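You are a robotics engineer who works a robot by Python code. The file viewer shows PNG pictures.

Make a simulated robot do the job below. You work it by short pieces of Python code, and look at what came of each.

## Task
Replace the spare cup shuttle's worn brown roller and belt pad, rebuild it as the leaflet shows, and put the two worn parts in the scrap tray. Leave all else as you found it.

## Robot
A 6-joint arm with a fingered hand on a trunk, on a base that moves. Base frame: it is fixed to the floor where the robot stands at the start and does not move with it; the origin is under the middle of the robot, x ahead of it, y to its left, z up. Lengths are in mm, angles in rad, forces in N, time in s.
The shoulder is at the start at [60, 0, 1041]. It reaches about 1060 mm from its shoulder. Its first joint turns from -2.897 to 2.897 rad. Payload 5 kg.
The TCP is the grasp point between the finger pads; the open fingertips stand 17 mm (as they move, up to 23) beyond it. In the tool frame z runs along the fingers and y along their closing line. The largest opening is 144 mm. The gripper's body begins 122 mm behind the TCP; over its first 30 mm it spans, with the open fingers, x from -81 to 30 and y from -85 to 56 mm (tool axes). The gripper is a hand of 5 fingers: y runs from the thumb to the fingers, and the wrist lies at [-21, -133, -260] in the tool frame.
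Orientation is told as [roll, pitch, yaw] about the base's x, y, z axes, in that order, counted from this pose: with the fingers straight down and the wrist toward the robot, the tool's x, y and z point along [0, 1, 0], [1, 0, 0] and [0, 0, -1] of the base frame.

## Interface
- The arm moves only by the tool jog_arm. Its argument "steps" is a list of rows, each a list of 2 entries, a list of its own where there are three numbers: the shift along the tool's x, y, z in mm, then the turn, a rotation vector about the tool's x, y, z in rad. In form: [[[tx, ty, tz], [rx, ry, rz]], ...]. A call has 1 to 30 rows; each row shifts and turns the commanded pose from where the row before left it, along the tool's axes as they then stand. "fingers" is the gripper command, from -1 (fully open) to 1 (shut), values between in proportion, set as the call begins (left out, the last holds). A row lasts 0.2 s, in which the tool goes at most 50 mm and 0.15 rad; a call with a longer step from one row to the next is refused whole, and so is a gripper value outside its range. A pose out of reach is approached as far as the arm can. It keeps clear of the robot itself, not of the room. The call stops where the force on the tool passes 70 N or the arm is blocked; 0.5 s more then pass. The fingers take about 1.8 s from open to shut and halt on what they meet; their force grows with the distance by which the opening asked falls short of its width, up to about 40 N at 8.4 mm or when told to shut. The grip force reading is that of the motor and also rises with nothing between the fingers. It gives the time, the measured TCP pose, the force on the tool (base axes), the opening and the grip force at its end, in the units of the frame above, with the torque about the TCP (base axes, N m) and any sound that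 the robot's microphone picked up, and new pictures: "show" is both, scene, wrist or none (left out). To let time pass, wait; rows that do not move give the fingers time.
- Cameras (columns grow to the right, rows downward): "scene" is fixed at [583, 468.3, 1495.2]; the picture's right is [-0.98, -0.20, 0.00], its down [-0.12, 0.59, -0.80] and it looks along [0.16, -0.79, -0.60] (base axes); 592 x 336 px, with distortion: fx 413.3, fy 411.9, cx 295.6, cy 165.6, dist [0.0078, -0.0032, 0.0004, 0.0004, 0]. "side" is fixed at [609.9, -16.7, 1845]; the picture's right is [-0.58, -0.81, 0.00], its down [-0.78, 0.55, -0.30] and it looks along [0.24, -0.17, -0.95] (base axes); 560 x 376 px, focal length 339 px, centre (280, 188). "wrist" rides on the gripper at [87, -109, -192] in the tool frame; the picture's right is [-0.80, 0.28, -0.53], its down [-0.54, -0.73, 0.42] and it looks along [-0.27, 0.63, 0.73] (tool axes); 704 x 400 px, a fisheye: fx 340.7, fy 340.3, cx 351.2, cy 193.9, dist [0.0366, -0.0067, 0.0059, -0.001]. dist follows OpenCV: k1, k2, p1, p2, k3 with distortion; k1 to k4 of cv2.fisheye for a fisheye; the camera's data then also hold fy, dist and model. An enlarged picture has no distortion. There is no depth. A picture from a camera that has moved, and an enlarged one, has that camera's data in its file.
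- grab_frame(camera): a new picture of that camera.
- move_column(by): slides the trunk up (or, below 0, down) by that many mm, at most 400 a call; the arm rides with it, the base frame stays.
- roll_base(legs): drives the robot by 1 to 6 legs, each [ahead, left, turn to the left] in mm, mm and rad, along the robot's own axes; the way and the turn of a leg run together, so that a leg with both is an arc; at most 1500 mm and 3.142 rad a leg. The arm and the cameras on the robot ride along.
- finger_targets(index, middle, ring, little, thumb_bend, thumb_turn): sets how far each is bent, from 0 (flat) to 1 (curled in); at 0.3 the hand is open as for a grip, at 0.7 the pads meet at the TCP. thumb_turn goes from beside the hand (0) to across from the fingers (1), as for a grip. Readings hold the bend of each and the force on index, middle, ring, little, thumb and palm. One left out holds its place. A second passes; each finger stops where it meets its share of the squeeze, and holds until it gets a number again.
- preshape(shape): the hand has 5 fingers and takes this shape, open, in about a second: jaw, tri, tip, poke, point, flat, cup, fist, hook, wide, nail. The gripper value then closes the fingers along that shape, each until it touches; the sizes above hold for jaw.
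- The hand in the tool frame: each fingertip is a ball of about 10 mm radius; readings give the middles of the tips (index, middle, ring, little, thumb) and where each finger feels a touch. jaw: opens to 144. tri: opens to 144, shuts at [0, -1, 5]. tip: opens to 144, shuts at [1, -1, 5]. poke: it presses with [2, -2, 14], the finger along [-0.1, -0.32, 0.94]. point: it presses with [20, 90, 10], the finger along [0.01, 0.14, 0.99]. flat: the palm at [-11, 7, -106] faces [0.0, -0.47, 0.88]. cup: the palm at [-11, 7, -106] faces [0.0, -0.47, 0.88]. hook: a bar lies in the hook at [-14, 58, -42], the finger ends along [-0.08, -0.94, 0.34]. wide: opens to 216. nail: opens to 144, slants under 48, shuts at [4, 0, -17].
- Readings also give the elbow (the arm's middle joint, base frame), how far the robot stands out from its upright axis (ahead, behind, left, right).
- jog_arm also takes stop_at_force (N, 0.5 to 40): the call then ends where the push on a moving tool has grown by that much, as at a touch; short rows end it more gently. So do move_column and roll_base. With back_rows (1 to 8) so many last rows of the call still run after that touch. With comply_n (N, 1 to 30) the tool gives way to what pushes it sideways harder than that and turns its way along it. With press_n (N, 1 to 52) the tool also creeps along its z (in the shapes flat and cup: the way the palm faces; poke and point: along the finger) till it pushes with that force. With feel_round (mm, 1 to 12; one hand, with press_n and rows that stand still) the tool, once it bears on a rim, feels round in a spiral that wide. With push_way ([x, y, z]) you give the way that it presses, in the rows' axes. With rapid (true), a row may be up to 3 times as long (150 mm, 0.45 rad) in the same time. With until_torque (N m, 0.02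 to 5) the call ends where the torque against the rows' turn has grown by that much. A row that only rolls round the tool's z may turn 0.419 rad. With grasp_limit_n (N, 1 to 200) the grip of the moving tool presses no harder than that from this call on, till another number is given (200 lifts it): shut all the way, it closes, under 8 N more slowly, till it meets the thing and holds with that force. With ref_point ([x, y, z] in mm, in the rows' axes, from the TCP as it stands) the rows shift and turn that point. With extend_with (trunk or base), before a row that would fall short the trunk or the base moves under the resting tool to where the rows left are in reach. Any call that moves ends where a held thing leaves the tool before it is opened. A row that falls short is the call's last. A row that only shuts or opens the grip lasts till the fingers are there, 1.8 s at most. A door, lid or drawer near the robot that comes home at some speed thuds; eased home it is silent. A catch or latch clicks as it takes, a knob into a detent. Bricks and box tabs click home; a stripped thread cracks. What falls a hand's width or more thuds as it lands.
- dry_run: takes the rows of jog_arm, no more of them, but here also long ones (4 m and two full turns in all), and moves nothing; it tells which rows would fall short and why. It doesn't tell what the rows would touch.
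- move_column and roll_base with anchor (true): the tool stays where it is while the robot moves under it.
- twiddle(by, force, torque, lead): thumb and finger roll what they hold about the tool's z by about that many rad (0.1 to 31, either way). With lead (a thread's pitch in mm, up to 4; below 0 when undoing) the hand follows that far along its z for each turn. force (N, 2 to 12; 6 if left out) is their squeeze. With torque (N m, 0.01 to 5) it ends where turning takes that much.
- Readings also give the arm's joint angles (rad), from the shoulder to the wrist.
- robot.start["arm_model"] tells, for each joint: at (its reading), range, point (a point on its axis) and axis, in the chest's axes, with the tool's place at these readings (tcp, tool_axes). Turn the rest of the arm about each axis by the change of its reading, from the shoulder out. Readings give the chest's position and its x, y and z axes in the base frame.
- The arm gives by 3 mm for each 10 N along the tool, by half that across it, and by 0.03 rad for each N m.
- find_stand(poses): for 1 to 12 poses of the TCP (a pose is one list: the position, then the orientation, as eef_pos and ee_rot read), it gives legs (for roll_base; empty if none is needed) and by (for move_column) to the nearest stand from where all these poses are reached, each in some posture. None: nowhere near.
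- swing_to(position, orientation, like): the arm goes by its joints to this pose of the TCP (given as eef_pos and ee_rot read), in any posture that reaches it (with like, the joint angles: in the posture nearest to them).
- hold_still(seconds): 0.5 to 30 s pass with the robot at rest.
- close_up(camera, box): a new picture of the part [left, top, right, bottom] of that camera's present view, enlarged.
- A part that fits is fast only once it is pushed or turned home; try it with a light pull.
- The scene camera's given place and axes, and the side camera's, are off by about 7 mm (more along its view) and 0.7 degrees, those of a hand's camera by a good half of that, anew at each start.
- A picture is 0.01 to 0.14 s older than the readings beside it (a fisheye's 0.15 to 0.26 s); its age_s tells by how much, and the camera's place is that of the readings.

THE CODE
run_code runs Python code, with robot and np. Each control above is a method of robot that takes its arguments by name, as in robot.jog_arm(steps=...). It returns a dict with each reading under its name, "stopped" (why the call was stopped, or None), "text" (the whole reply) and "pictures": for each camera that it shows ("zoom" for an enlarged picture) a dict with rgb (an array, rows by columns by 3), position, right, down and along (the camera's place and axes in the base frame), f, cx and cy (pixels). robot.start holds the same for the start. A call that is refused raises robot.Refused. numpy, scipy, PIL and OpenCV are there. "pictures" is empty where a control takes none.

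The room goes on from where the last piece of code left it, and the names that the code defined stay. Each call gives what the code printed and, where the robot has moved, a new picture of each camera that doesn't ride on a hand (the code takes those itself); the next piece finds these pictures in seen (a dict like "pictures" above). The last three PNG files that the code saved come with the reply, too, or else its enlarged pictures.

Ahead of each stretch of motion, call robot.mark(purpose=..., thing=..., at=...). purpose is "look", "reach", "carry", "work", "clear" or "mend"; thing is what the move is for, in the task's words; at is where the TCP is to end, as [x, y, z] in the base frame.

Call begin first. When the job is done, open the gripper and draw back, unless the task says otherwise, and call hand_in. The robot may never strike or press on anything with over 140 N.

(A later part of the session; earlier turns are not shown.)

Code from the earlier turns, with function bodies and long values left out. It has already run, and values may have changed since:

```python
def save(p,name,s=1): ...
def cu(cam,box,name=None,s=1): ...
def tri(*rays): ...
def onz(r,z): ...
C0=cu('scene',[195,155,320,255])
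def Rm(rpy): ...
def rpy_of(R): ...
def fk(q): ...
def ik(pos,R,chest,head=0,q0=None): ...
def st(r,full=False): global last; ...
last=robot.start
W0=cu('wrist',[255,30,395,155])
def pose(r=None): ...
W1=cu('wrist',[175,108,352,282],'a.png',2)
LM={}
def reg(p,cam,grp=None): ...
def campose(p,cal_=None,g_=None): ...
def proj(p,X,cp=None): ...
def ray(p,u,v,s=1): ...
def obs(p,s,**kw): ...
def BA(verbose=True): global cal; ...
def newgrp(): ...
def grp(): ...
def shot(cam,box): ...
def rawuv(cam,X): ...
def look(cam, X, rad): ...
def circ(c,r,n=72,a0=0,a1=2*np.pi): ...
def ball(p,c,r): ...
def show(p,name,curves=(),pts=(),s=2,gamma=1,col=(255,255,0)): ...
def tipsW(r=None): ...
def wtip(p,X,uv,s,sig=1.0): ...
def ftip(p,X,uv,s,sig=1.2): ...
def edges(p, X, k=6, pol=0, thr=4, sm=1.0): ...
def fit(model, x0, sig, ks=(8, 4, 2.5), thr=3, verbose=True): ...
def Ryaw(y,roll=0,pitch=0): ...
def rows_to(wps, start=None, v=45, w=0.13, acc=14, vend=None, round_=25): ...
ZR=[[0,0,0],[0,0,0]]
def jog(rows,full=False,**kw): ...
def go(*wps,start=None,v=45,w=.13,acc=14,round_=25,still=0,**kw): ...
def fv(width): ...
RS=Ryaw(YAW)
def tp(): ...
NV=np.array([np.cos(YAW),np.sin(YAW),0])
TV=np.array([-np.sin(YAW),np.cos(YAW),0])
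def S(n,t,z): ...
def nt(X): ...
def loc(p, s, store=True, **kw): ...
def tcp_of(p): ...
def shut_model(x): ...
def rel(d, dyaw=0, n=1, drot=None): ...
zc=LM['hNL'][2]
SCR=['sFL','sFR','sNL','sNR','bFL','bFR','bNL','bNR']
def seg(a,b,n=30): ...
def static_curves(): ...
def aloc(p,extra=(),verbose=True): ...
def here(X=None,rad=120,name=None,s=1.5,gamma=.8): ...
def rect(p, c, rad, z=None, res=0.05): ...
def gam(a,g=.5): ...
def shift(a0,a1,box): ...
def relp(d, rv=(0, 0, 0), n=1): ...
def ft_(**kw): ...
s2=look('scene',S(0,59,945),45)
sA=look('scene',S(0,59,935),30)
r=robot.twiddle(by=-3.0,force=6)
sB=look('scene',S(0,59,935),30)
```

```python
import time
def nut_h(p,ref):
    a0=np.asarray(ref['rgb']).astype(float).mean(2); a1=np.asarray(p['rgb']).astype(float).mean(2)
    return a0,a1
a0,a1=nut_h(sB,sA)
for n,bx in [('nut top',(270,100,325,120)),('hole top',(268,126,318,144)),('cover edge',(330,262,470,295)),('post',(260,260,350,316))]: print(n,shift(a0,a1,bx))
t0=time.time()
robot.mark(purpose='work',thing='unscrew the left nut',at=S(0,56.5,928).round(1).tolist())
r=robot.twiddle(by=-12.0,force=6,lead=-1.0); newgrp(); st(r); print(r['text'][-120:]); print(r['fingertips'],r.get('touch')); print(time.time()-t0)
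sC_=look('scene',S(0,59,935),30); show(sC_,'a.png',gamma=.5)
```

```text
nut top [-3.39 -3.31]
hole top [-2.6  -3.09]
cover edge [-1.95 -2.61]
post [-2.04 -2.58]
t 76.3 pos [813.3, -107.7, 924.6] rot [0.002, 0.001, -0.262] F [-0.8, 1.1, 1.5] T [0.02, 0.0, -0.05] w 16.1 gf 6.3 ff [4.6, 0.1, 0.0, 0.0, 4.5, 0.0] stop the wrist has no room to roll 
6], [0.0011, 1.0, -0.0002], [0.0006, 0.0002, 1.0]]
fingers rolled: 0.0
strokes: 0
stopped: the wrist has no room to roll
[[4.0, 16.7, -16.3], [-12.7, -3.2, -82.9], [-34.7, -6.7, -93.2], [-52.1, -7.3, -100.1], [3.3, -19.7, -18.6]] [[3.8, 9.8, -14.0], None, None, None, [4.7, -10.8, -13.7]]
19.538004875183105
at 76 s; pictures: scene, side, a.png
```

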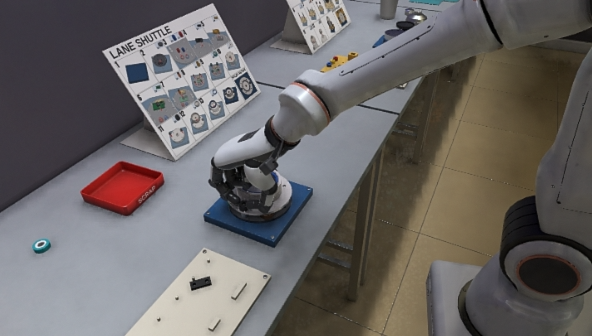

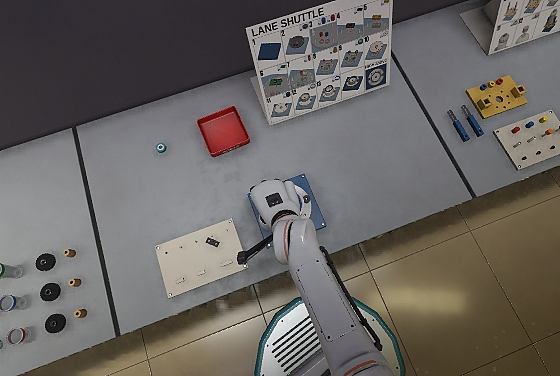

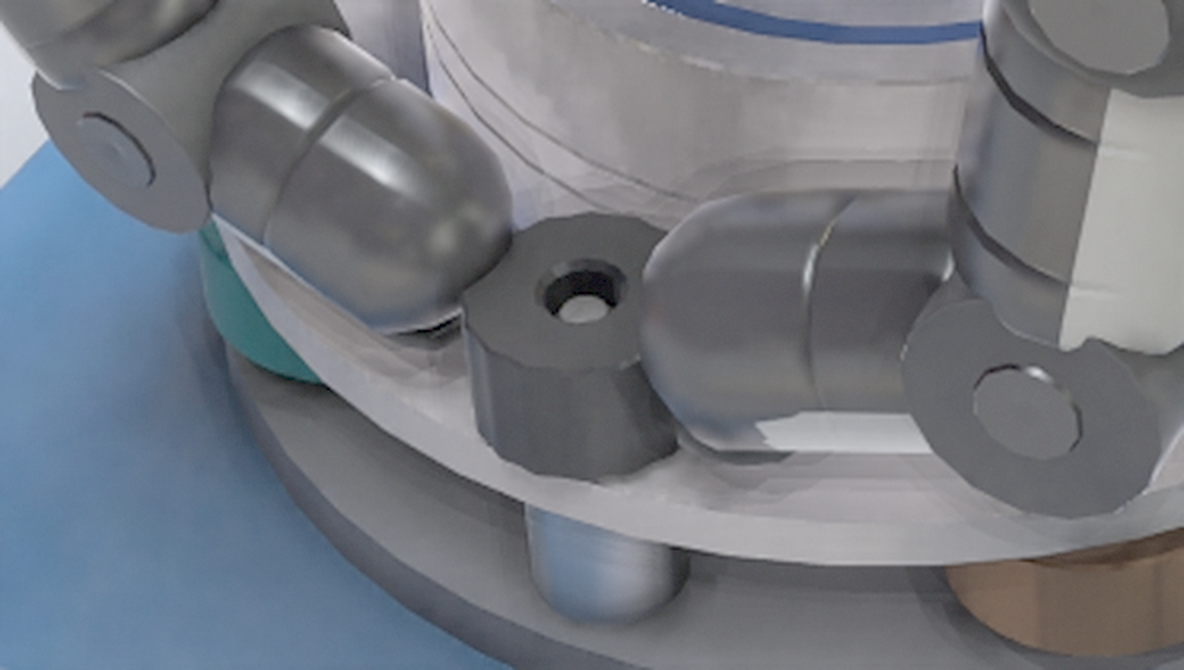

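```python
t0=time.time()
r=robot.twiddle(by=-5.0,force=8); newgrp(); st(r); print(r['text'][-45:]); print(r['fingertips'],r.get('touch')); print(time.time()-t0)
sC_=look('scene',S(0,59,935),30); show(sC_,'a.png',gamma=.5)
a0,a1=nut_h(sC_,sA)
for n,bx in [('nut top',(270,100,325,120)),('hole top',(268,126,318,144)),('cover edge',(330,262,470,295)),('post',(260,260,350,316))]:
    try: print(n,shift(a0,a1,bx))
    except Exception: print(n,'fail')
wB=look('wrist',S(0,59,935),28); show(wB,'b.png',s=1.2,gamma=.5)
```

```text
t 94.9 pos [813.2, -107.7, 924.1] rot [0.002, 0.001, -0.262] F [-0.2, 0.9, -0.2] T [0.05, -0.01, -0.04] w 24.7 gf 0.0 ff [0.0, 0.0, 0.0, 0.1, 0.0, 0.1] stop None 
0002, 1.0]]
fingers rolled: -4.957
strokes: 9
[[6.0, 21.7, -15.8], [-12.5, -5.3, -72.4], [-34.9, -8.7, -83.4], [-51.3, -8.6, -92.5], [1.6, -23.6, -18.4]] None
94.50921654701233
nut top [-7.17 -6.99]
hole top [-3.41 -7.41]
cover edge [-2.62 -3.23]
post [-2.56 -2.99]
at 95 s; pictures: scene, side, a.png, b.png
```

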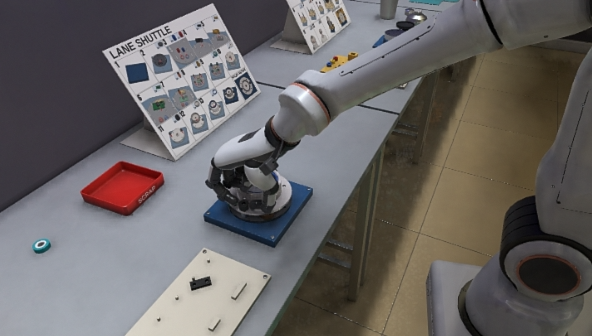

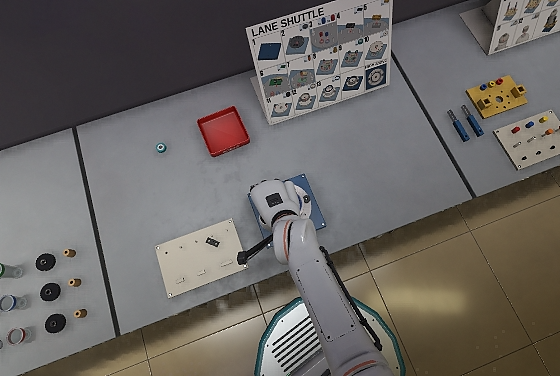

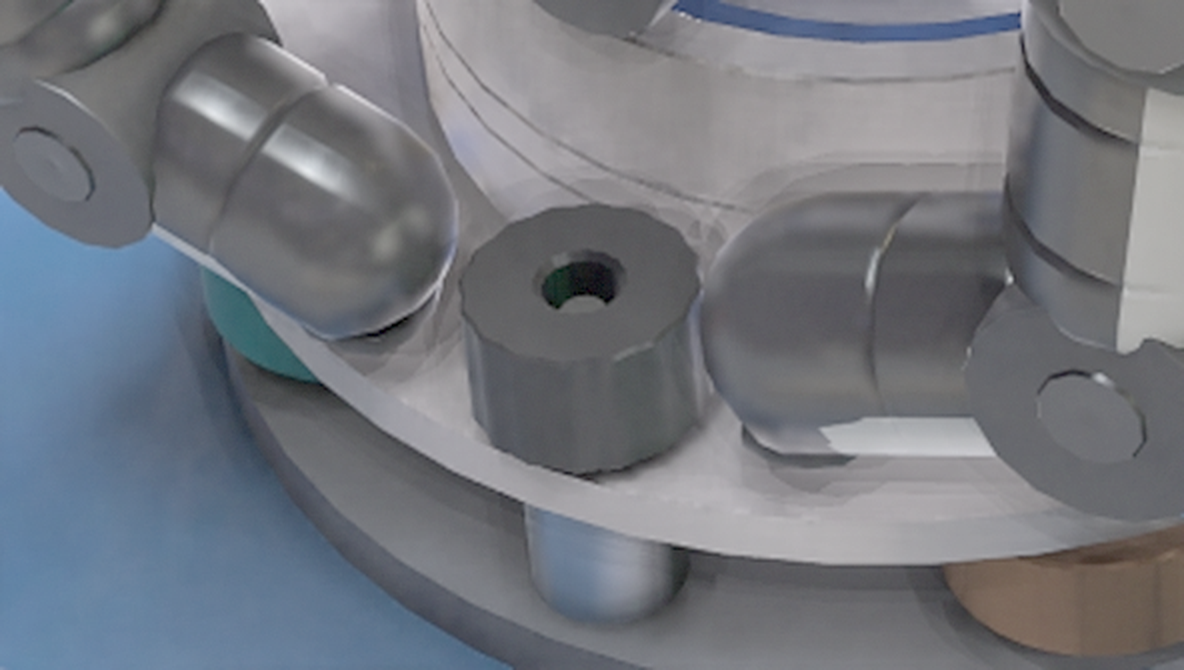

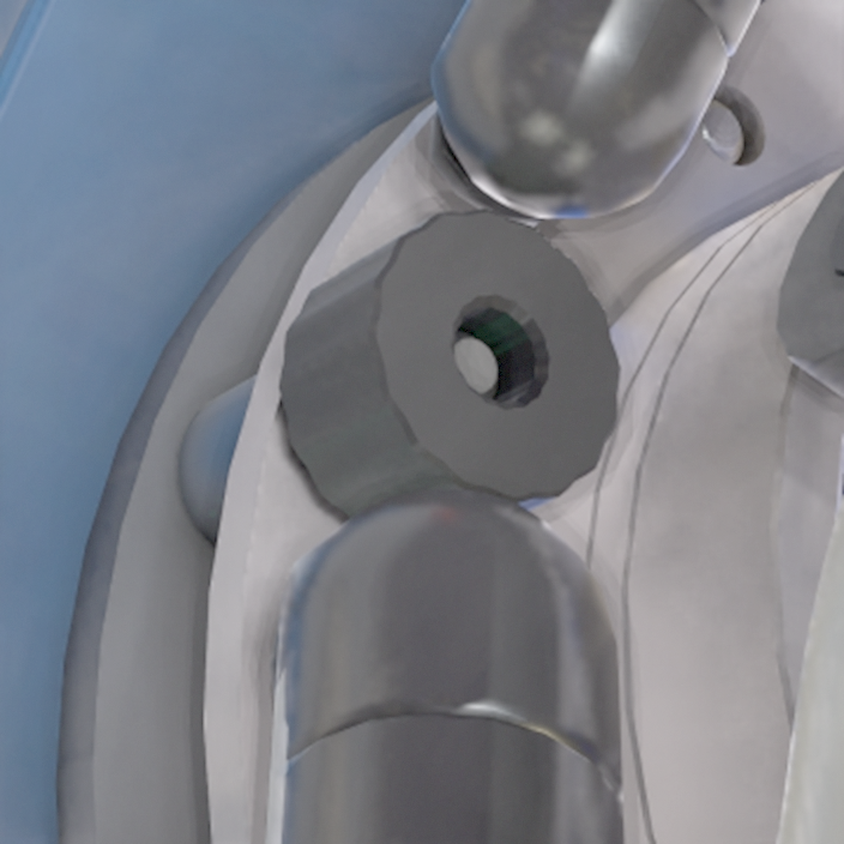

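```python
def nutz(tn,z0,name=None,dt=0):
    p=look('scene',S(0,tn,z0-3),30)
    best=None
    for dz in (-1.5,0,1.5):
        mdl=lambda x:[(p,circ(S(x[0],tn+dt,x[1]),10.35,70)),(p,circ(S(x[0],tn+dt,x[1]),3.85,30))]
        x=fit(mdl,[0,z0+dz],[1,2],ks=(5,3,2),thr=1.2,verbose=False)
        sc=sum(edges(m[0],m[1],1.2,0,1.2)[0].sum() for m in mdl(x))
        if best is None or sc>best[0]: best=(sc,x)
    x=best[1]
    if name: show(p,name,[m[1] for m in mdl(x)],gamma=.5,s=1.3)
    return x[1]
def tw(by,force=8,**kw):
    r=robot.twiddle(by=by,force=force,**kw); newgrp(); global last; last=r
    print('t',r['time_s'],'rolled',r.get('fingers rolled'),'strokes',r.get('strokes'),'stop',r['stopped'],'w',r['gripper_width'],'F',r['force'],[l for l in r['text'].split('\n') if 'sound' in l]); return r
zn=nutz(59.3,941,dt=-.6); print(zn)
for i in range(2):
    tw(-9); zn=nutz(59.3,zn+1,'a.png',dt=-.6); print('nut top',zn)
```

```text
940.9481168096008
t 121.5 rolled -7.994 strokes 12 stop None w 19.6 F [0.1, -1.0, 0.0] []
nut top 942.6980641301539
t 140.2 rolled -5.219 strokes 8 stop it turns too hard, or the strokes slip, at about 0.16 N m w 18.7 F [-0.8, 0.8, -0.7] []
nut top 943.4390419005899
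at 140 s; pictures: scene, side, a.png
```

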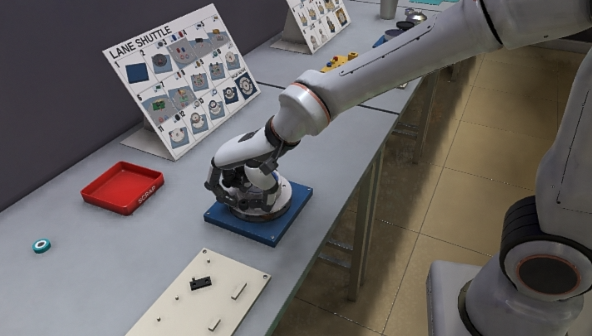

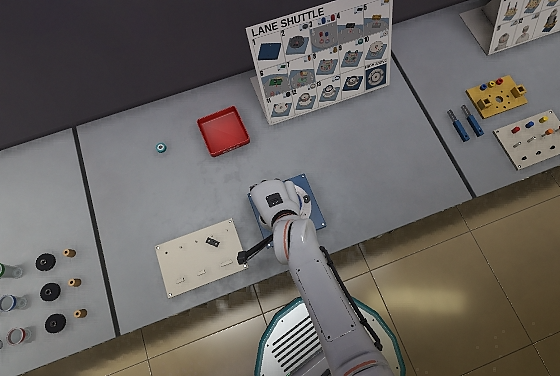

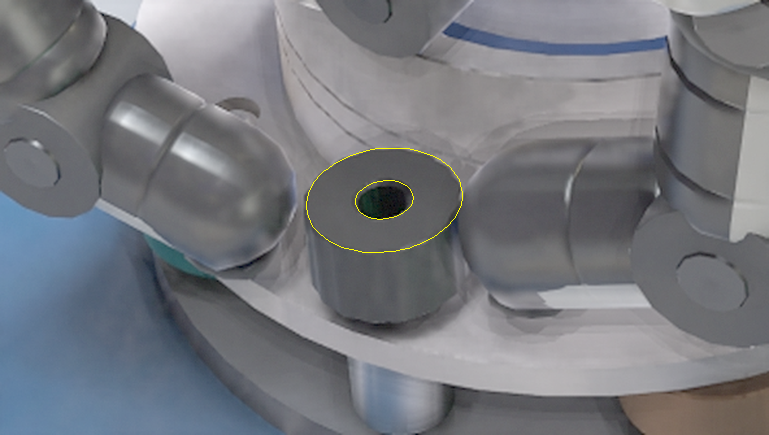

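```python
print(last['text'])
wB=look('wrist',S(0,59,938),32); show(wB,'a.png',s=1.2,gamma=.5)
sB=look('scene',S(0,59,938),32); show(sB,'b.png',gamma=.5)
```

```text
time_s: 140.2
eef_pos: [813.2, -108.3, 924.3]
ee_rot: [0.002, -0.001, -0.264]
force: [-0.8, 0.8, -0.7]
mean force: [-0.44, -0.9, 0.83]
ft_torque: [-0.01, -0.03, 0.0]
gripper_width: 18.7
grip_force: 0.0
shape: nail
bend: [0.72, 0.95, 0.97, 0.99, 0.48, 1.0]
finger forces: [0.0, 0.1, 0.1, 0.1, 0.4, 0.0]
fingertips: [[11.9, 19.5, -14.7], [-12.0, -4.1, -71.4], [-35.8, -9.3, -82.9], [-52.1, -10.2, -93.1], [-2.4, -22.6, -17.5]]
touch: [-, -, -, -, [-12.4, -18.1, -18.6]]
joint angles: [0.25, -0.042, 0.0, 2.244, -0.106, 0.337, -0.052]
elbow: [333.5, -7.3, 1394.6]
trunk travel left (down, up): [-450.0, 140.0]
robot x, y, heading: [250.2, 0.6, 0.002]
stands out: [644.0, 319.0, 319.0, 319.0]
chest position: [251.8, 0.8, 1041.4]
chest axes: [[1.0, -0.0016, -0.0006], [0.0016, 1.0, -0.0002], [0.0006, 0.0002, 1.0]]
fingers rolled: -5.219
strokes: 8
stopped: it turns too hard, or the strokes slip, at about 0.16 N m
at 140 s; pictures: a.png, b.png
```

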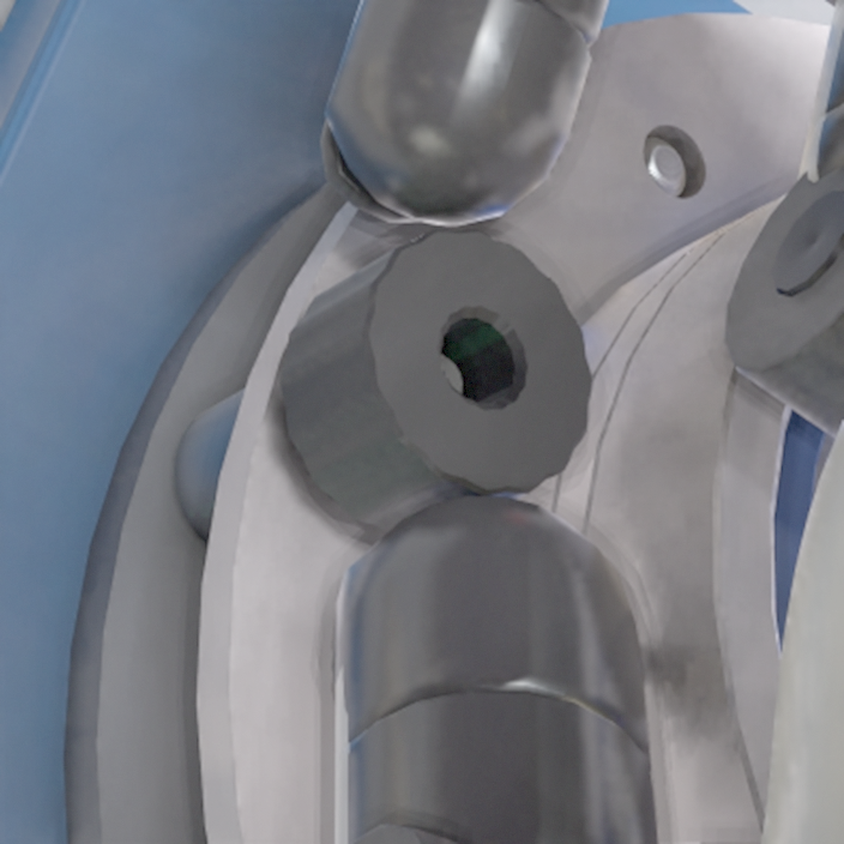

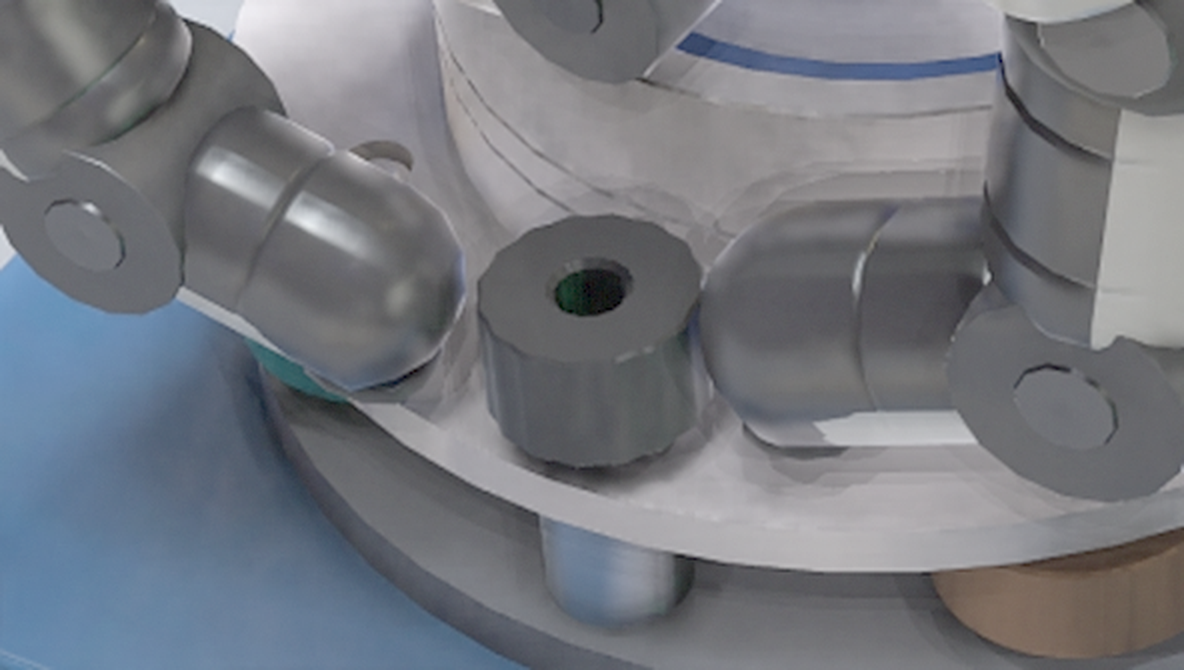

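```python
jog(relp((0,1.3,0))+[ZR]*2,fingers=1,grasp_limit_n=8); print(last['fingertips'])
jog(relp((0,0,2.5),n=2)+[ZR]*2)
zn=nutz(59.3,zn+1,'a.png',dt=-.3); print('nut top',zn)
```

```text
t 141.3 pos [813.0, -105.2, 925.1] rot [0.002, -0.001, -0.262] F [0.4, -2.0, -0.6] T [0.02, -0.02, -0.01] w 15.5 gf 7.6 ff [6.3, 0.1, 0.1, 0.0, 6.0, 0.0] stop None 
  >> ['mean force: [-0.2, -1.32, 0.43]', 'touch: [[3.9, 9.2, -16.1], -, -, -, [3.8, -12.0, -17.8]]', "joints allow a turn about the tool's z of: [0.0, 0.0]"]
[[4.2, 17.4, -15.3], [-12.8, -5.5, -72.8], [-34.4, -10.1, -84.2], [-51.2, -9.8, -93.1], [3.0, -19.1, -18.1]]
t 142.4 pos [813.1, -105.8, 926.8] rot [0.002, -0.001, -0.262] F [0.0, -0.3, 0.5] T [0.03, 0.01, 0.02] w 14.8 gf 8.0 ff [6.7, 0.1, 0.1, 0.1, 6.6, 0.1] stop None 
  >> ['mean force: [0.38, 0.36, -1.91]', 'touch: [[2.5, 10.0, -15.9], -, -, -, [3.9, -10.8, -18.1]]', "joints allow a turn about the tool's z of: [0.0, 0.0]"]
nut top 945.8545011633647
at 142 s; pictures: scene, side, a.png
```

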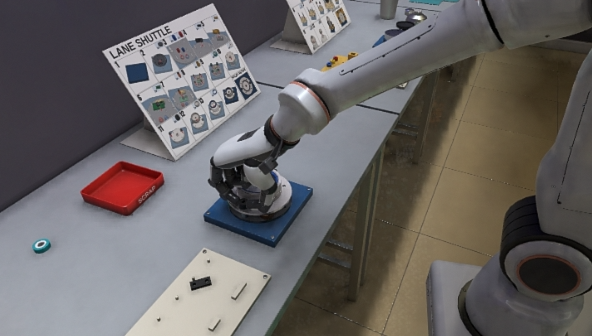

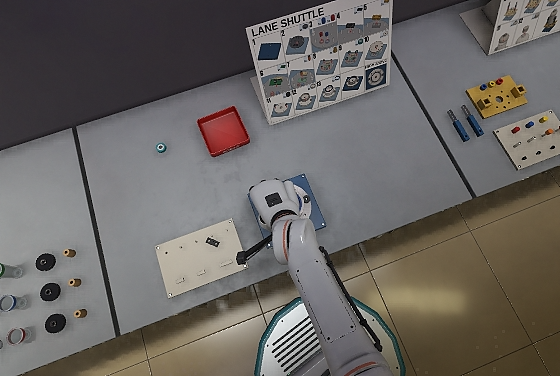

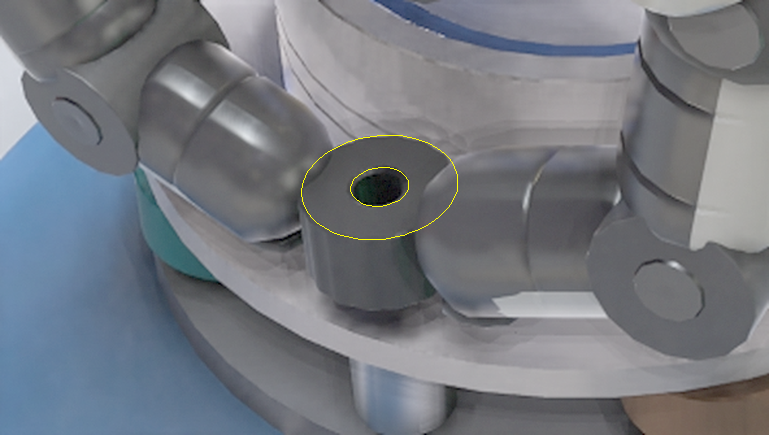

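```python
tb=fit(lambda x:[(p,seg(S(-84.5+x[1],-70,x[0]),S(-84.5+x[1],70,x[0]))) for p in (W0,W1)]+[(C0,seg(S(-70,89.7+x[1],x[0]),S(70,89.7+x[1],x[0])))],[883,0],[3,.3],ks=(8,4,2)); ZT=tb[0]
robot.mark(purpose='carry',thing='left nut, to the table',at=S(0,119,ZT+5).round(1).tolist())
jog(relp((0,0,9),n=3),stop_at_force=5,grasp_limit_n=10)
if last['stopped'] is None:
    t,R=pose()
    go((t+[0,0,8],RS),(S(2,119,945),RS),(S(2,119,ZT+13),RS),v=30,acc=10,round_=15)
    jog(relp((0,0,-14),n=7),stop_at_force=2.5); print(last['fingertips'])
    sB=look('scene',S(0,122,ZT+10),50); show(sB,'b.png',gamma=.6)
```

```text
fit [881.38  -0.6 ] n 90 med 0.02 sd [0.14 0.1 ]
t 143.4 pos [813.0, -105.9, 937.1] rot [0.002, -0.001, -0.262] F [0.4, -0.9, 1.3] T [-0.02, -0.02, 0.01] w 14.9 gf 10.0 ff [9.3, 0.1, 0.0, 0.0, 9.4, 0.0] stop None 
  >> ['touch: [[3.7, 9.1, -16.4], -, -, -, [4.1, -10.5, -17.7]]', "joints allow a turn about the tool's z of: [0.0, 0.0]"]
t 145.1 pos [828.4, -46.9, 895.5] rot [0.002, 0.001, -0.262] F [0.0, -0.1, -0.2] T [0.01, -0.01, -0.02] w 14.9 gf 9.8 ff [9.3, 0.1, 0.1, 0.1, 9.3, 0.0] stop None 
  >> ['touch: [[3.7, 9.2, -16.2], -, -, -, [4.1, -10.6, -18.3]]', "joints allow a turn about the tool's z of: [0.0, 0.0]"]
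t 146.9 pos [827.8, -47.4, 879.7] rot [0.002, 0.001, -0.262] F [-1.1, 0.3, 0.5] T [0.0, -0.01, 0.01] w 14.9 gf 9.7 ff [9.4, 0.0, 0.0, 0.1, 9.4, 0.1] stop None 
  >> ['touch: [[3.5, 9.3, -16.0], -, -, -, [3.3, -10.9, -18.2]]', "joints allow a turn about the tool's z of: [0.0, 0.0]"]
[[4.8, 16.8, -16.7], [-12.2, -2.9, -82.6], [-36.5, -5.8, -92.8], [-52.5, -8.4, -99.8], [3.0, -19.1, -18.1]]
at 147 s; pictures: scene, side, b.png
```

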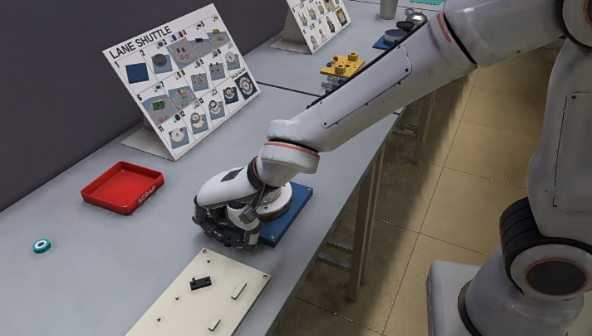

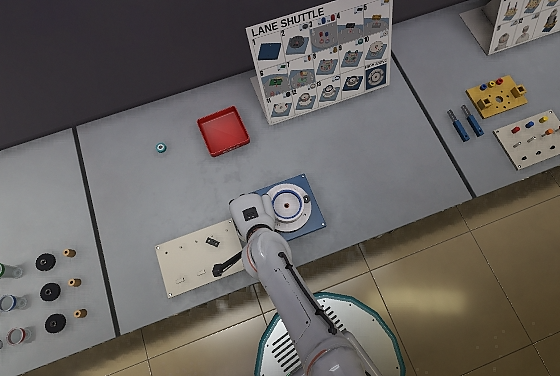

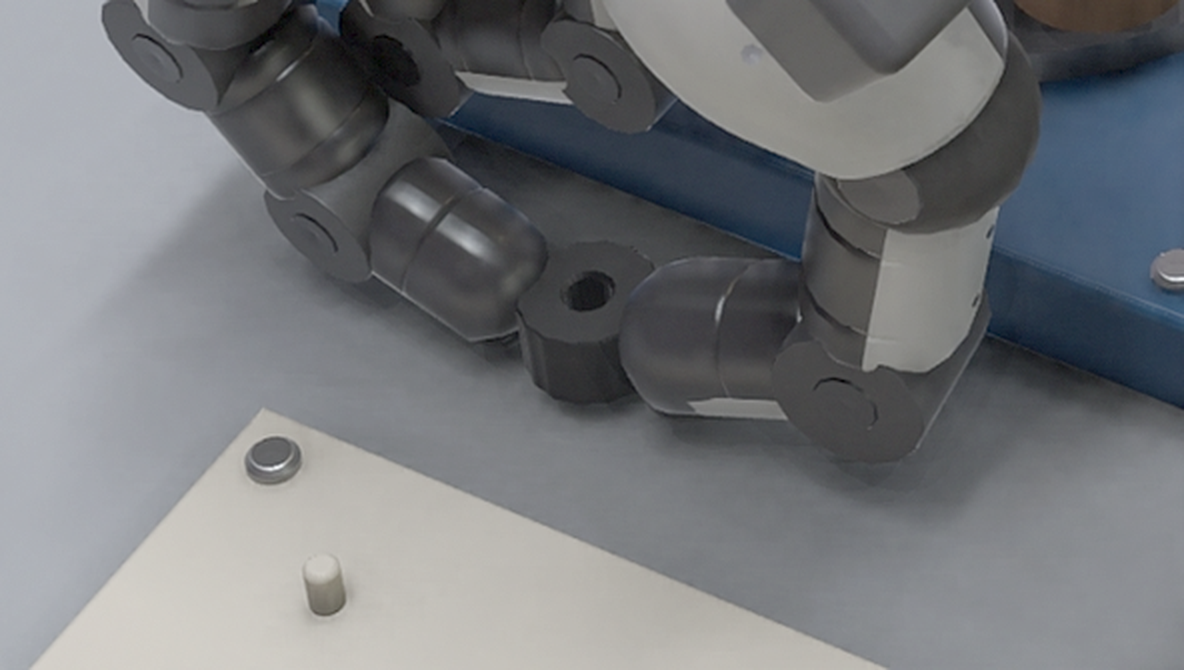

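```python
jog(relp((0,0,-7),n=5),stop_at_force=2.5); print(last['fingertips'])
nutLset=pose()
robot.mark(purpose='clear',thing='left nut',at=S(2,119,900).round(1).tolist())
jog([ZR],fingers=fv(27))
pn=look('wrist',S(0,110,ZT+10),110); aloc(pn); show(pn,'a.png',pts=[LM[n] for n in SCR],s=1.2,gamma=.7)
robot.mark(purpose='reach',thing='right nut of the cover',at=S(2,-64,924).round(1).tolist())
t,R=pose()
go((S(2,119,975),RS),(S(2,-64,975),RS),(S(2,-64,945),RS),v=45,acc=14,round_=30)
p,a,b=here(S(0,-30,925),name='b.png'); print(last['fingertips'])
```

```text
t 148.5 pos [828.7, -46.5, 875.2] rot [0.0, 0.001, -0.262] F [0.1, -0.5, 0.0] T [-0.02, 0.03, 0.05] w 14.9 gf 10.0 ff [9.3, 0.1, 0.0, 0.0, 9.3, 0.0] stop stopped in row 5: the force on the tool changed by as much as was asked; the commanded pose now lies on the row's line, as far along as the tool got 
  >> ['touch: [[3.3, 9.5, -15.6], -, -, -, [4.5, -11.3, -17.8]]', "joints allow a turn about the tool's z of: [0.0, 0.0]"]
[[4.8, 16.8, -16.7], [-12.2, -2.9, -82.6], [-36.5, -5.8, -92.8], [-52.5, -8.4, -99.8], [3.0, -19.1, -18.1]]
t 150.0 pos [830.5, -47.7, 877.8] rot [-0.012, -0.004, -0.258] F [-0.3, 2.0, 6.3] T [-0.48, 0.1, -0.06] w 27.3 gf 0.1 ff [0.0, 0.0, 0.0, 7.2, 0.0, 0.0] stop None 
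  >> ['mean force: [0.42, 0.26, 1.83]', 'touch: [-, -, -, [-56.8, -0.7, -58.7], -]', "joints allow a turn about the tool's z of: [0.0, 0.0]"]
aloc [-1.76 -0.37 -1.52  0.1  -0.04 -1.76] n 180 med 0.28 TCP [  1.36 117.81 877.08] [-11.21  -2.83  -1.51]
t 152.4 pos [779.6, -223.1, 941.3] rot [0.008, -0.001, -0.263] F [0.1, -0.4, 0.3] T [0.0, 0.0, 0.0] w 27.6 gf 0.0 ff [0.0, 0.1, 0.1, 0.0, 0.0, 0.0] stop None 
  >> ["joints allow a turn about the tool's z of: [0.0, -1.92]"]
aloc [-1.76  1.43  1.26 -7.33 -2.31  0.09] n 285 med 0.30 TCP [ -1.87 -65.06 942.79] [ 2.58 -3.16 -5.07]
[[3.5, 23.6, -16.3], [-12.2, -4.9, -68.6], [-35.4, -9.4, -78.8], [-53.2, -11.6, -88.1], [2.9, -25.0, -18.3]]
at 152 s; pictures: scene, side, a.png, b.png
```

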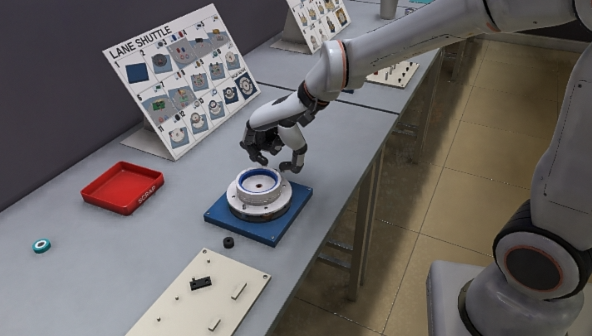

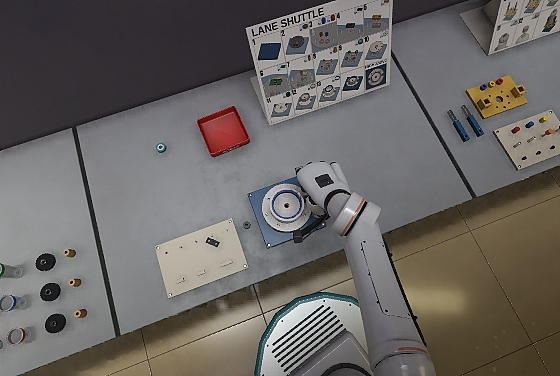

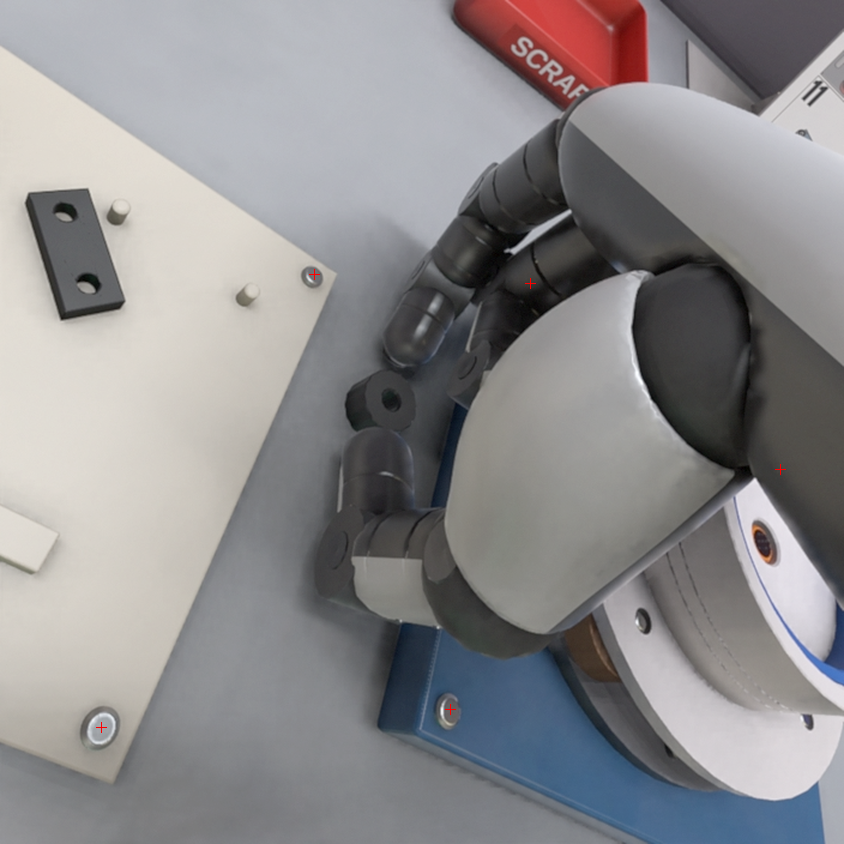

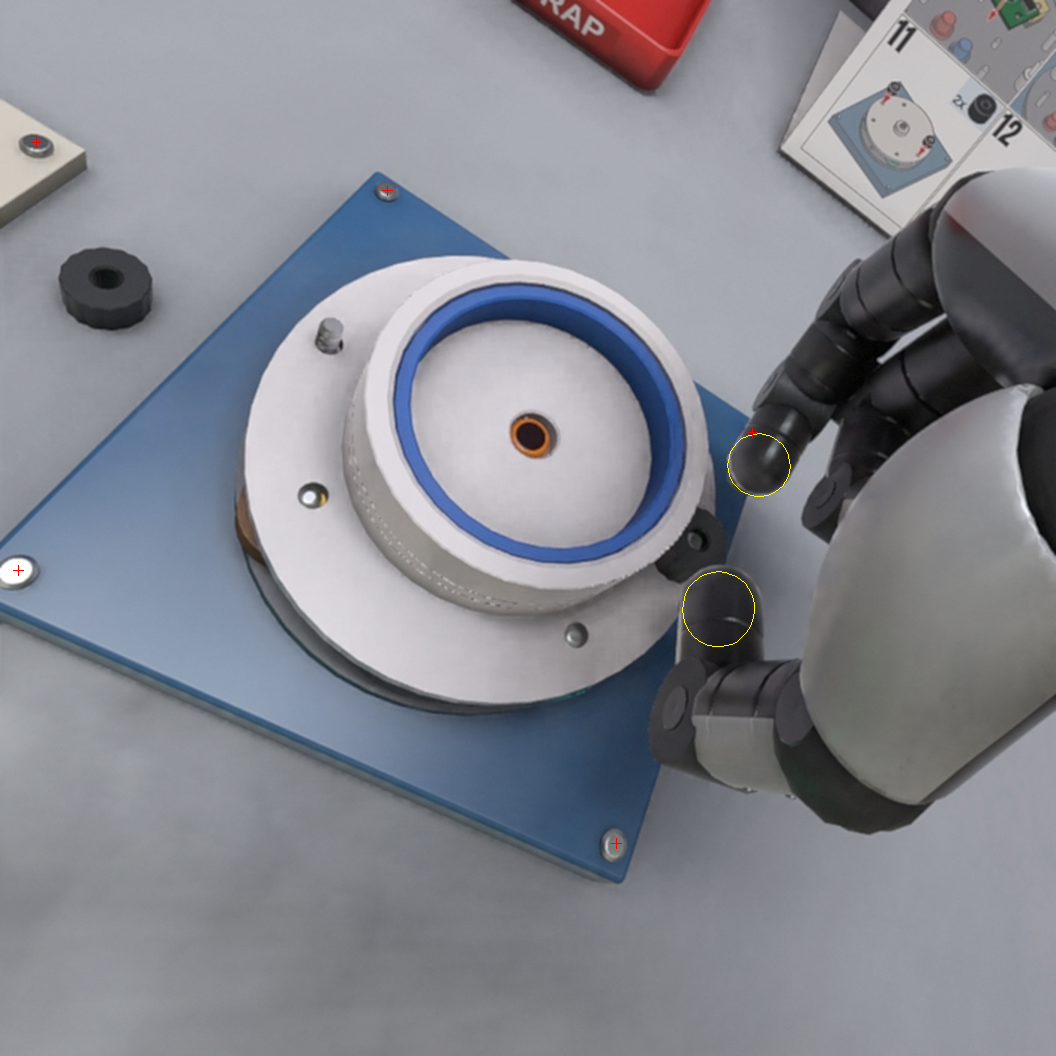

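```python
XC=[]
a,b=aloc(p); e=(nt(a)+nt(pose()[0])-[.8,1.1,1.0])/2; print(e)
jog(relp((1.2-e[0],-63.8-e[1],-14),(-.003,-.02,0),n=3))
jog(relp((0,0,-8),n=6),stop_at_force=2.5); print(last['fingertips'],[nt(x) for x in tipsW()])
wB=look('wrist',S(0,-59,938),35); show(wB,'a.png',s=1.2,gamma=.5)
```

```text
aloc [-0.15 -0.06  2.36 -2.87  3.93  0.81] n 175 med 0.54 TCP [ -1.26 -65.48 942.87] [ 5.26  4.04 -4.36]
[ -1.02 -65.19 941.58]
t 153.4 pos [782.0, -222.9, 926.6] rot [0.009, -0.016, -0.263] F [-0.3, -0.2, -0.2] T [-0.02, 0.0, 0.01] w 27.6 gf 0.1 ff [0.0, 0.1, 0.0, 0.0, 0.0, 0.0] stop None 
  >> ["joints allow a turn about the tool's z of: [0.0, -1.92]"]
t 154.9 pos [782.5, -223.4, 920.7] rot [0.009, -0.016, -0.263] F [0.7, -0.6, 1.9] T [0.04, -0.05, -0.03] w 27.5 gf 0.0 ff [1.8, 0.0, 0.0, 0.1, 0.2, 0.0] stop None 
  >> ['touch: [[9.3, 18.7, -5.9], -, -, -, -]', "joints allow a turn about the tool's z of: [0.0, -1.92]"]
[[4.1, 24.0, -16.0], [-12.2, -4.9, -68.6], [-35.4, -9.4, -78.8], [-53.2, -11.6, -88.1], [2.9, -25.0, -18.3]] [array([ 26.65, -59.44, 937.12]), array([ -3.12, -76.15, 989.1 ]), array([ -7.83, -99.43, 999.02]), array([ -10.22, -117.3 , 1008.12]), array([-22.38, -60.55, 938.62])]
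at 155 s; pictures: scene, side, a.png
```

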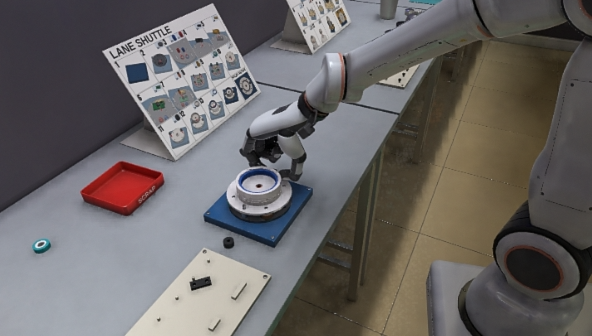

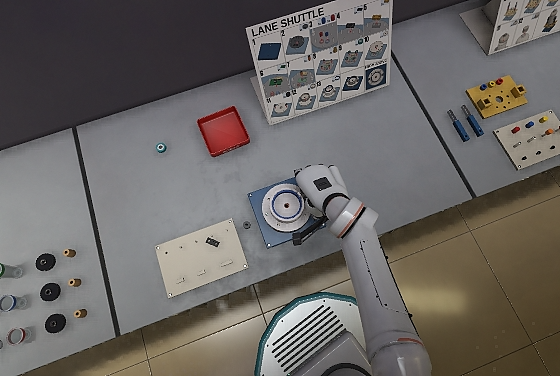

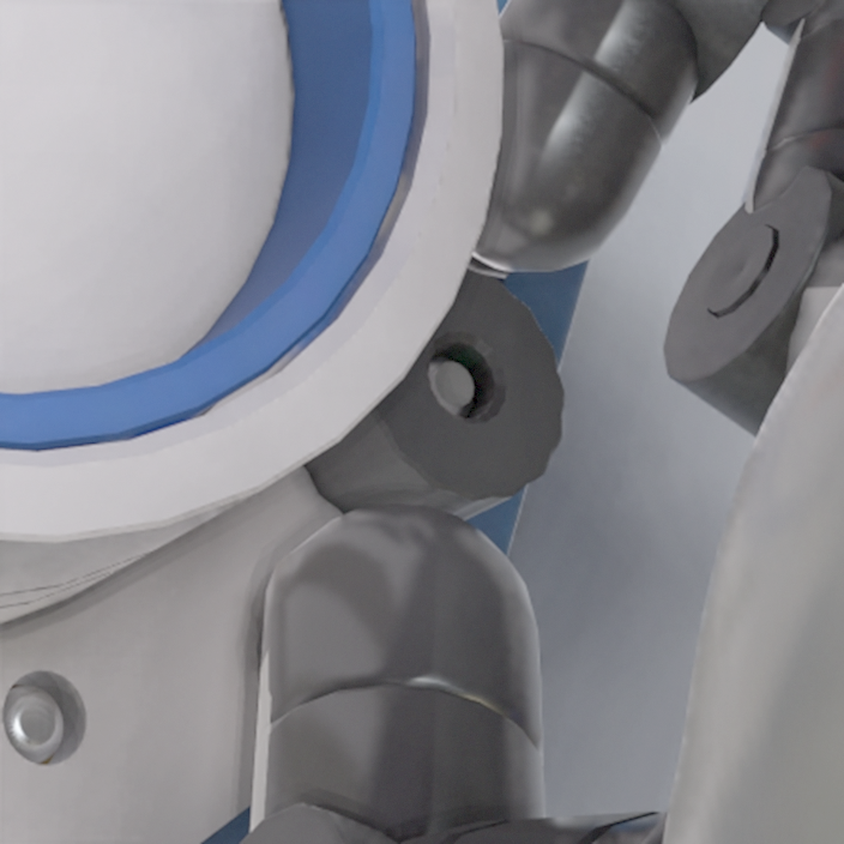

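```python
robot.mark(purpose='work',thing='unscrew the right nut',at=S(1.2,-63.8,923).round(1).tolist())
jog(relp((-.5,0,2.0)))
def camxyz(p,X): o,Rc=campose(p); return (X-o)@Rc
def nutw(z0,name=None,ref=None,tn=-59.3):
    # the nut's top in the wrist picture; with ref, its place in the camera's own frame is kept but for the height
    p=look('wrist',S(0,tn,z0-2),32); o,Rc=campose(p)
    if ref is None: mk=lambda x:S(x[0],tn+x[1],z0); x0=[0,0]; sg=[2,2]
    else: base=o+Rc@ref; mk=lambda x:base+np.array([0,0,x[0]])+x[1]*(NV*.6+TV*.8); x0=[z0-939.8,0]; sg=[2,.3]
    mdl=lambda x:[(p,circ(mk(x),10.35,70,*((2.6,6.0) if tn<0 else (0,6.28)))),(p,circ(mk(x),3.85,30))]
    best=None
    for d in ([(0,0),(1.2,0),(-1.2,0),(0,1.2),(0,-1.2)] if ref is None else [(0,0),(.8,0),(-.8,0)]):
        x=fit(mdl,np.add(x0,d),sg,ks=(8,4,2),thr=1.0,verbose=False); sc=sum(edges(m[0],m[1],1.5,0,1.0)[0].sum() for m in mdl(x))
        if best is None or sc>best[0]: best=(sc,x)
    x=best[1]
    if name: show(p,name,[m[1] for m in mdl(x)],gamma=.5,s=1)
    return x,camxyz(p,mk(x))
x,refR=nutw(939.8,'a.png'); print(x)
zn=939.8
for i in range(2):
    tw(-9); x,_=nutw(zn+1.2,'b.png',refR); zn=939.8+x[0]; print('nut rise',x, last['fingertips'][0],last['fingertips'][4],last.get('touch'))
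```

```text
t 155.5 pos [781.1, -223.0, 920.1] rot [0.009, -0.016, -0.265] F [0.4, -0.6, 0.2] T [0.03, -0.04, -0.03] w 27.5 gf 0.1 ff [0.1, 0.0, 0.0, 0.0, 0.1, 0.0] stop None 
  >> ["joints allow a turn about the tool's z of: [0.0, -1.92]"]
[ 0.69 -0.36]
t 182.1 rolled -8.273 strokes 12 stop None w 21.4 F [-0.5, -0.8, 0.8] []
nut rise [0.49 0.52] [10.9, 21.1, -15.4] [-3.2, -24.2, -18.5] None
t 208.7 rolled -8.029 strokes 12 stop None w 19.2 F [-0.5, 0.3, -0.2] []
nut rise [2.01 0.54] [12.2, 20.1, -14.6] [-4.5, -21.6, -17.9] None
at 209 s; pictures: scene, side, a.png, b.png
```

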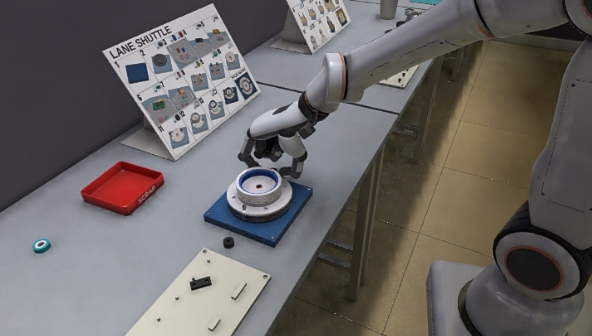

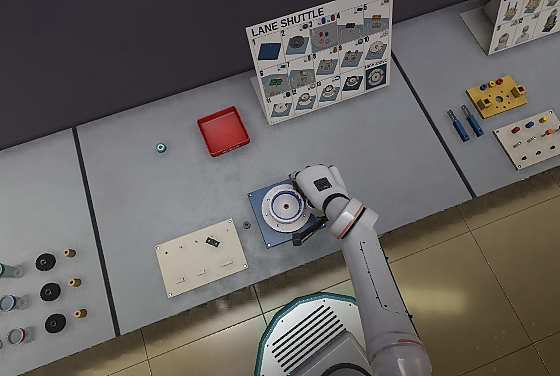

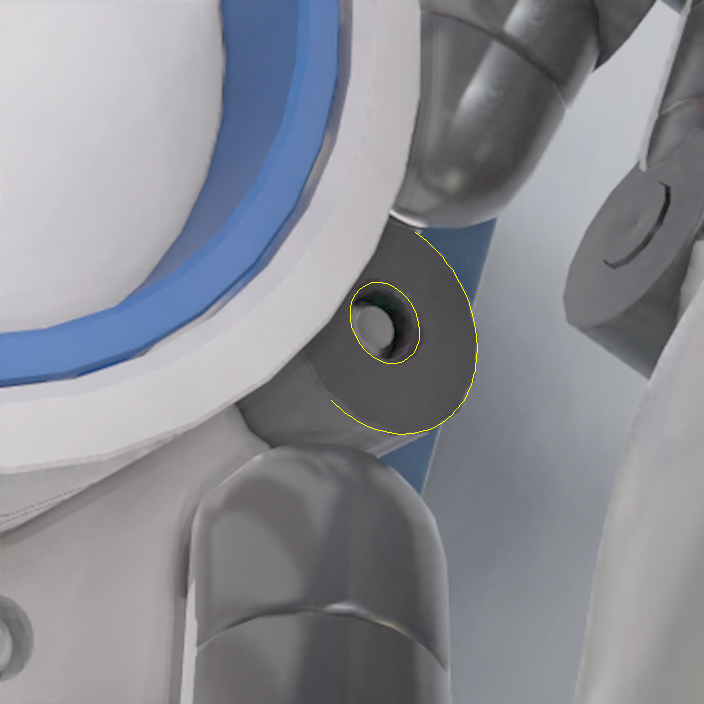

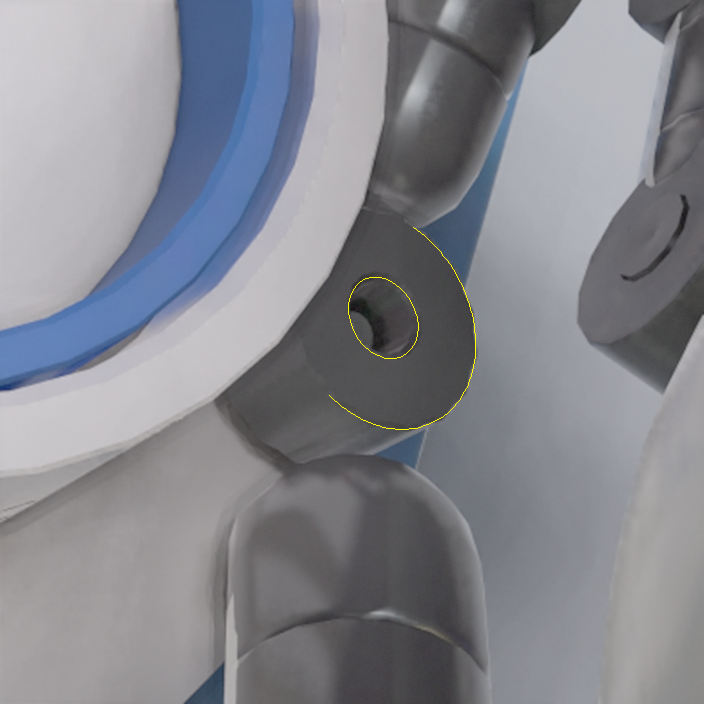

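```python
tw(-6.5); x,_=nutw(zn+1.2,None,refR); print('nut rise',x)
jog([ZR]*2,fingers=1,grasp_limit_n=9); print(last['fingertips'])
jog(relp((0,0,4),n=3)+[ZR]*2,stop_at_force=3.5)
wB=look('wrist',S(0,-59,940),40); show(wB,'a.png',s=1.2,gamma=.5)
sB=look('scene',S(0,0,930),80); show(sB,'b.png',[circ(S(0,0,zc),68.73)],gamma=.7,s=1.5)
```

```text
t 233.2 rolled -6.493 strokes 11 stop None w 24.9 F [0.6, 0.0, 0.0] []
nut rise [3.19 0.44]
t 234.7 pos [781.4, -223.4, 920.2] rot [0.009, -0.016, -0.265] F [-0.4, 0.2, 1.2] T [0.02, -0.02, -0.02] w 16.0 gf 8.9 ff [6.9, 0.0, 0.1, 0.0, 6.7, 0.0] stop None 
  >> ['mean force: [-0.03, -0.23, 0.32]', 'touch: [[5.0, 8.4, -15.7], -, -, -, [3.8, -11.2, -18.5]]', "joints allow a turn about the tool's z of: [0.0, -1.92]"]
[[3.7, 17.5, -16.5], [-11.6, -5.5, -77.8], [-34.7, -9.2, -88.3], [-50.6, -10.2, -96.7], [2.3, -19.7, -18.6]]
t 235.8 pos [782.4, -223.7, 924.9] rot [0.009, -0.016, -0.263] F [-0.2, -0.4, 0.0] T [0.01, -0.01, -0.02] w 15.6 gf 9.1 ff [6.8, 0.1, 0.0, 0.0, 6.7, 0.0] stop None 
  >> ['mean force: [0.34, -0.77, 0.0]', 'touch: [[5.1, 9.1, -15.7], -, -, -, [4.6, -10.4, -17.5]]', "joints allow a turn about the tool's z of: [0.0, -1.92]"]
at 236 s; pictures: scene, side, a.png, b.png
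```

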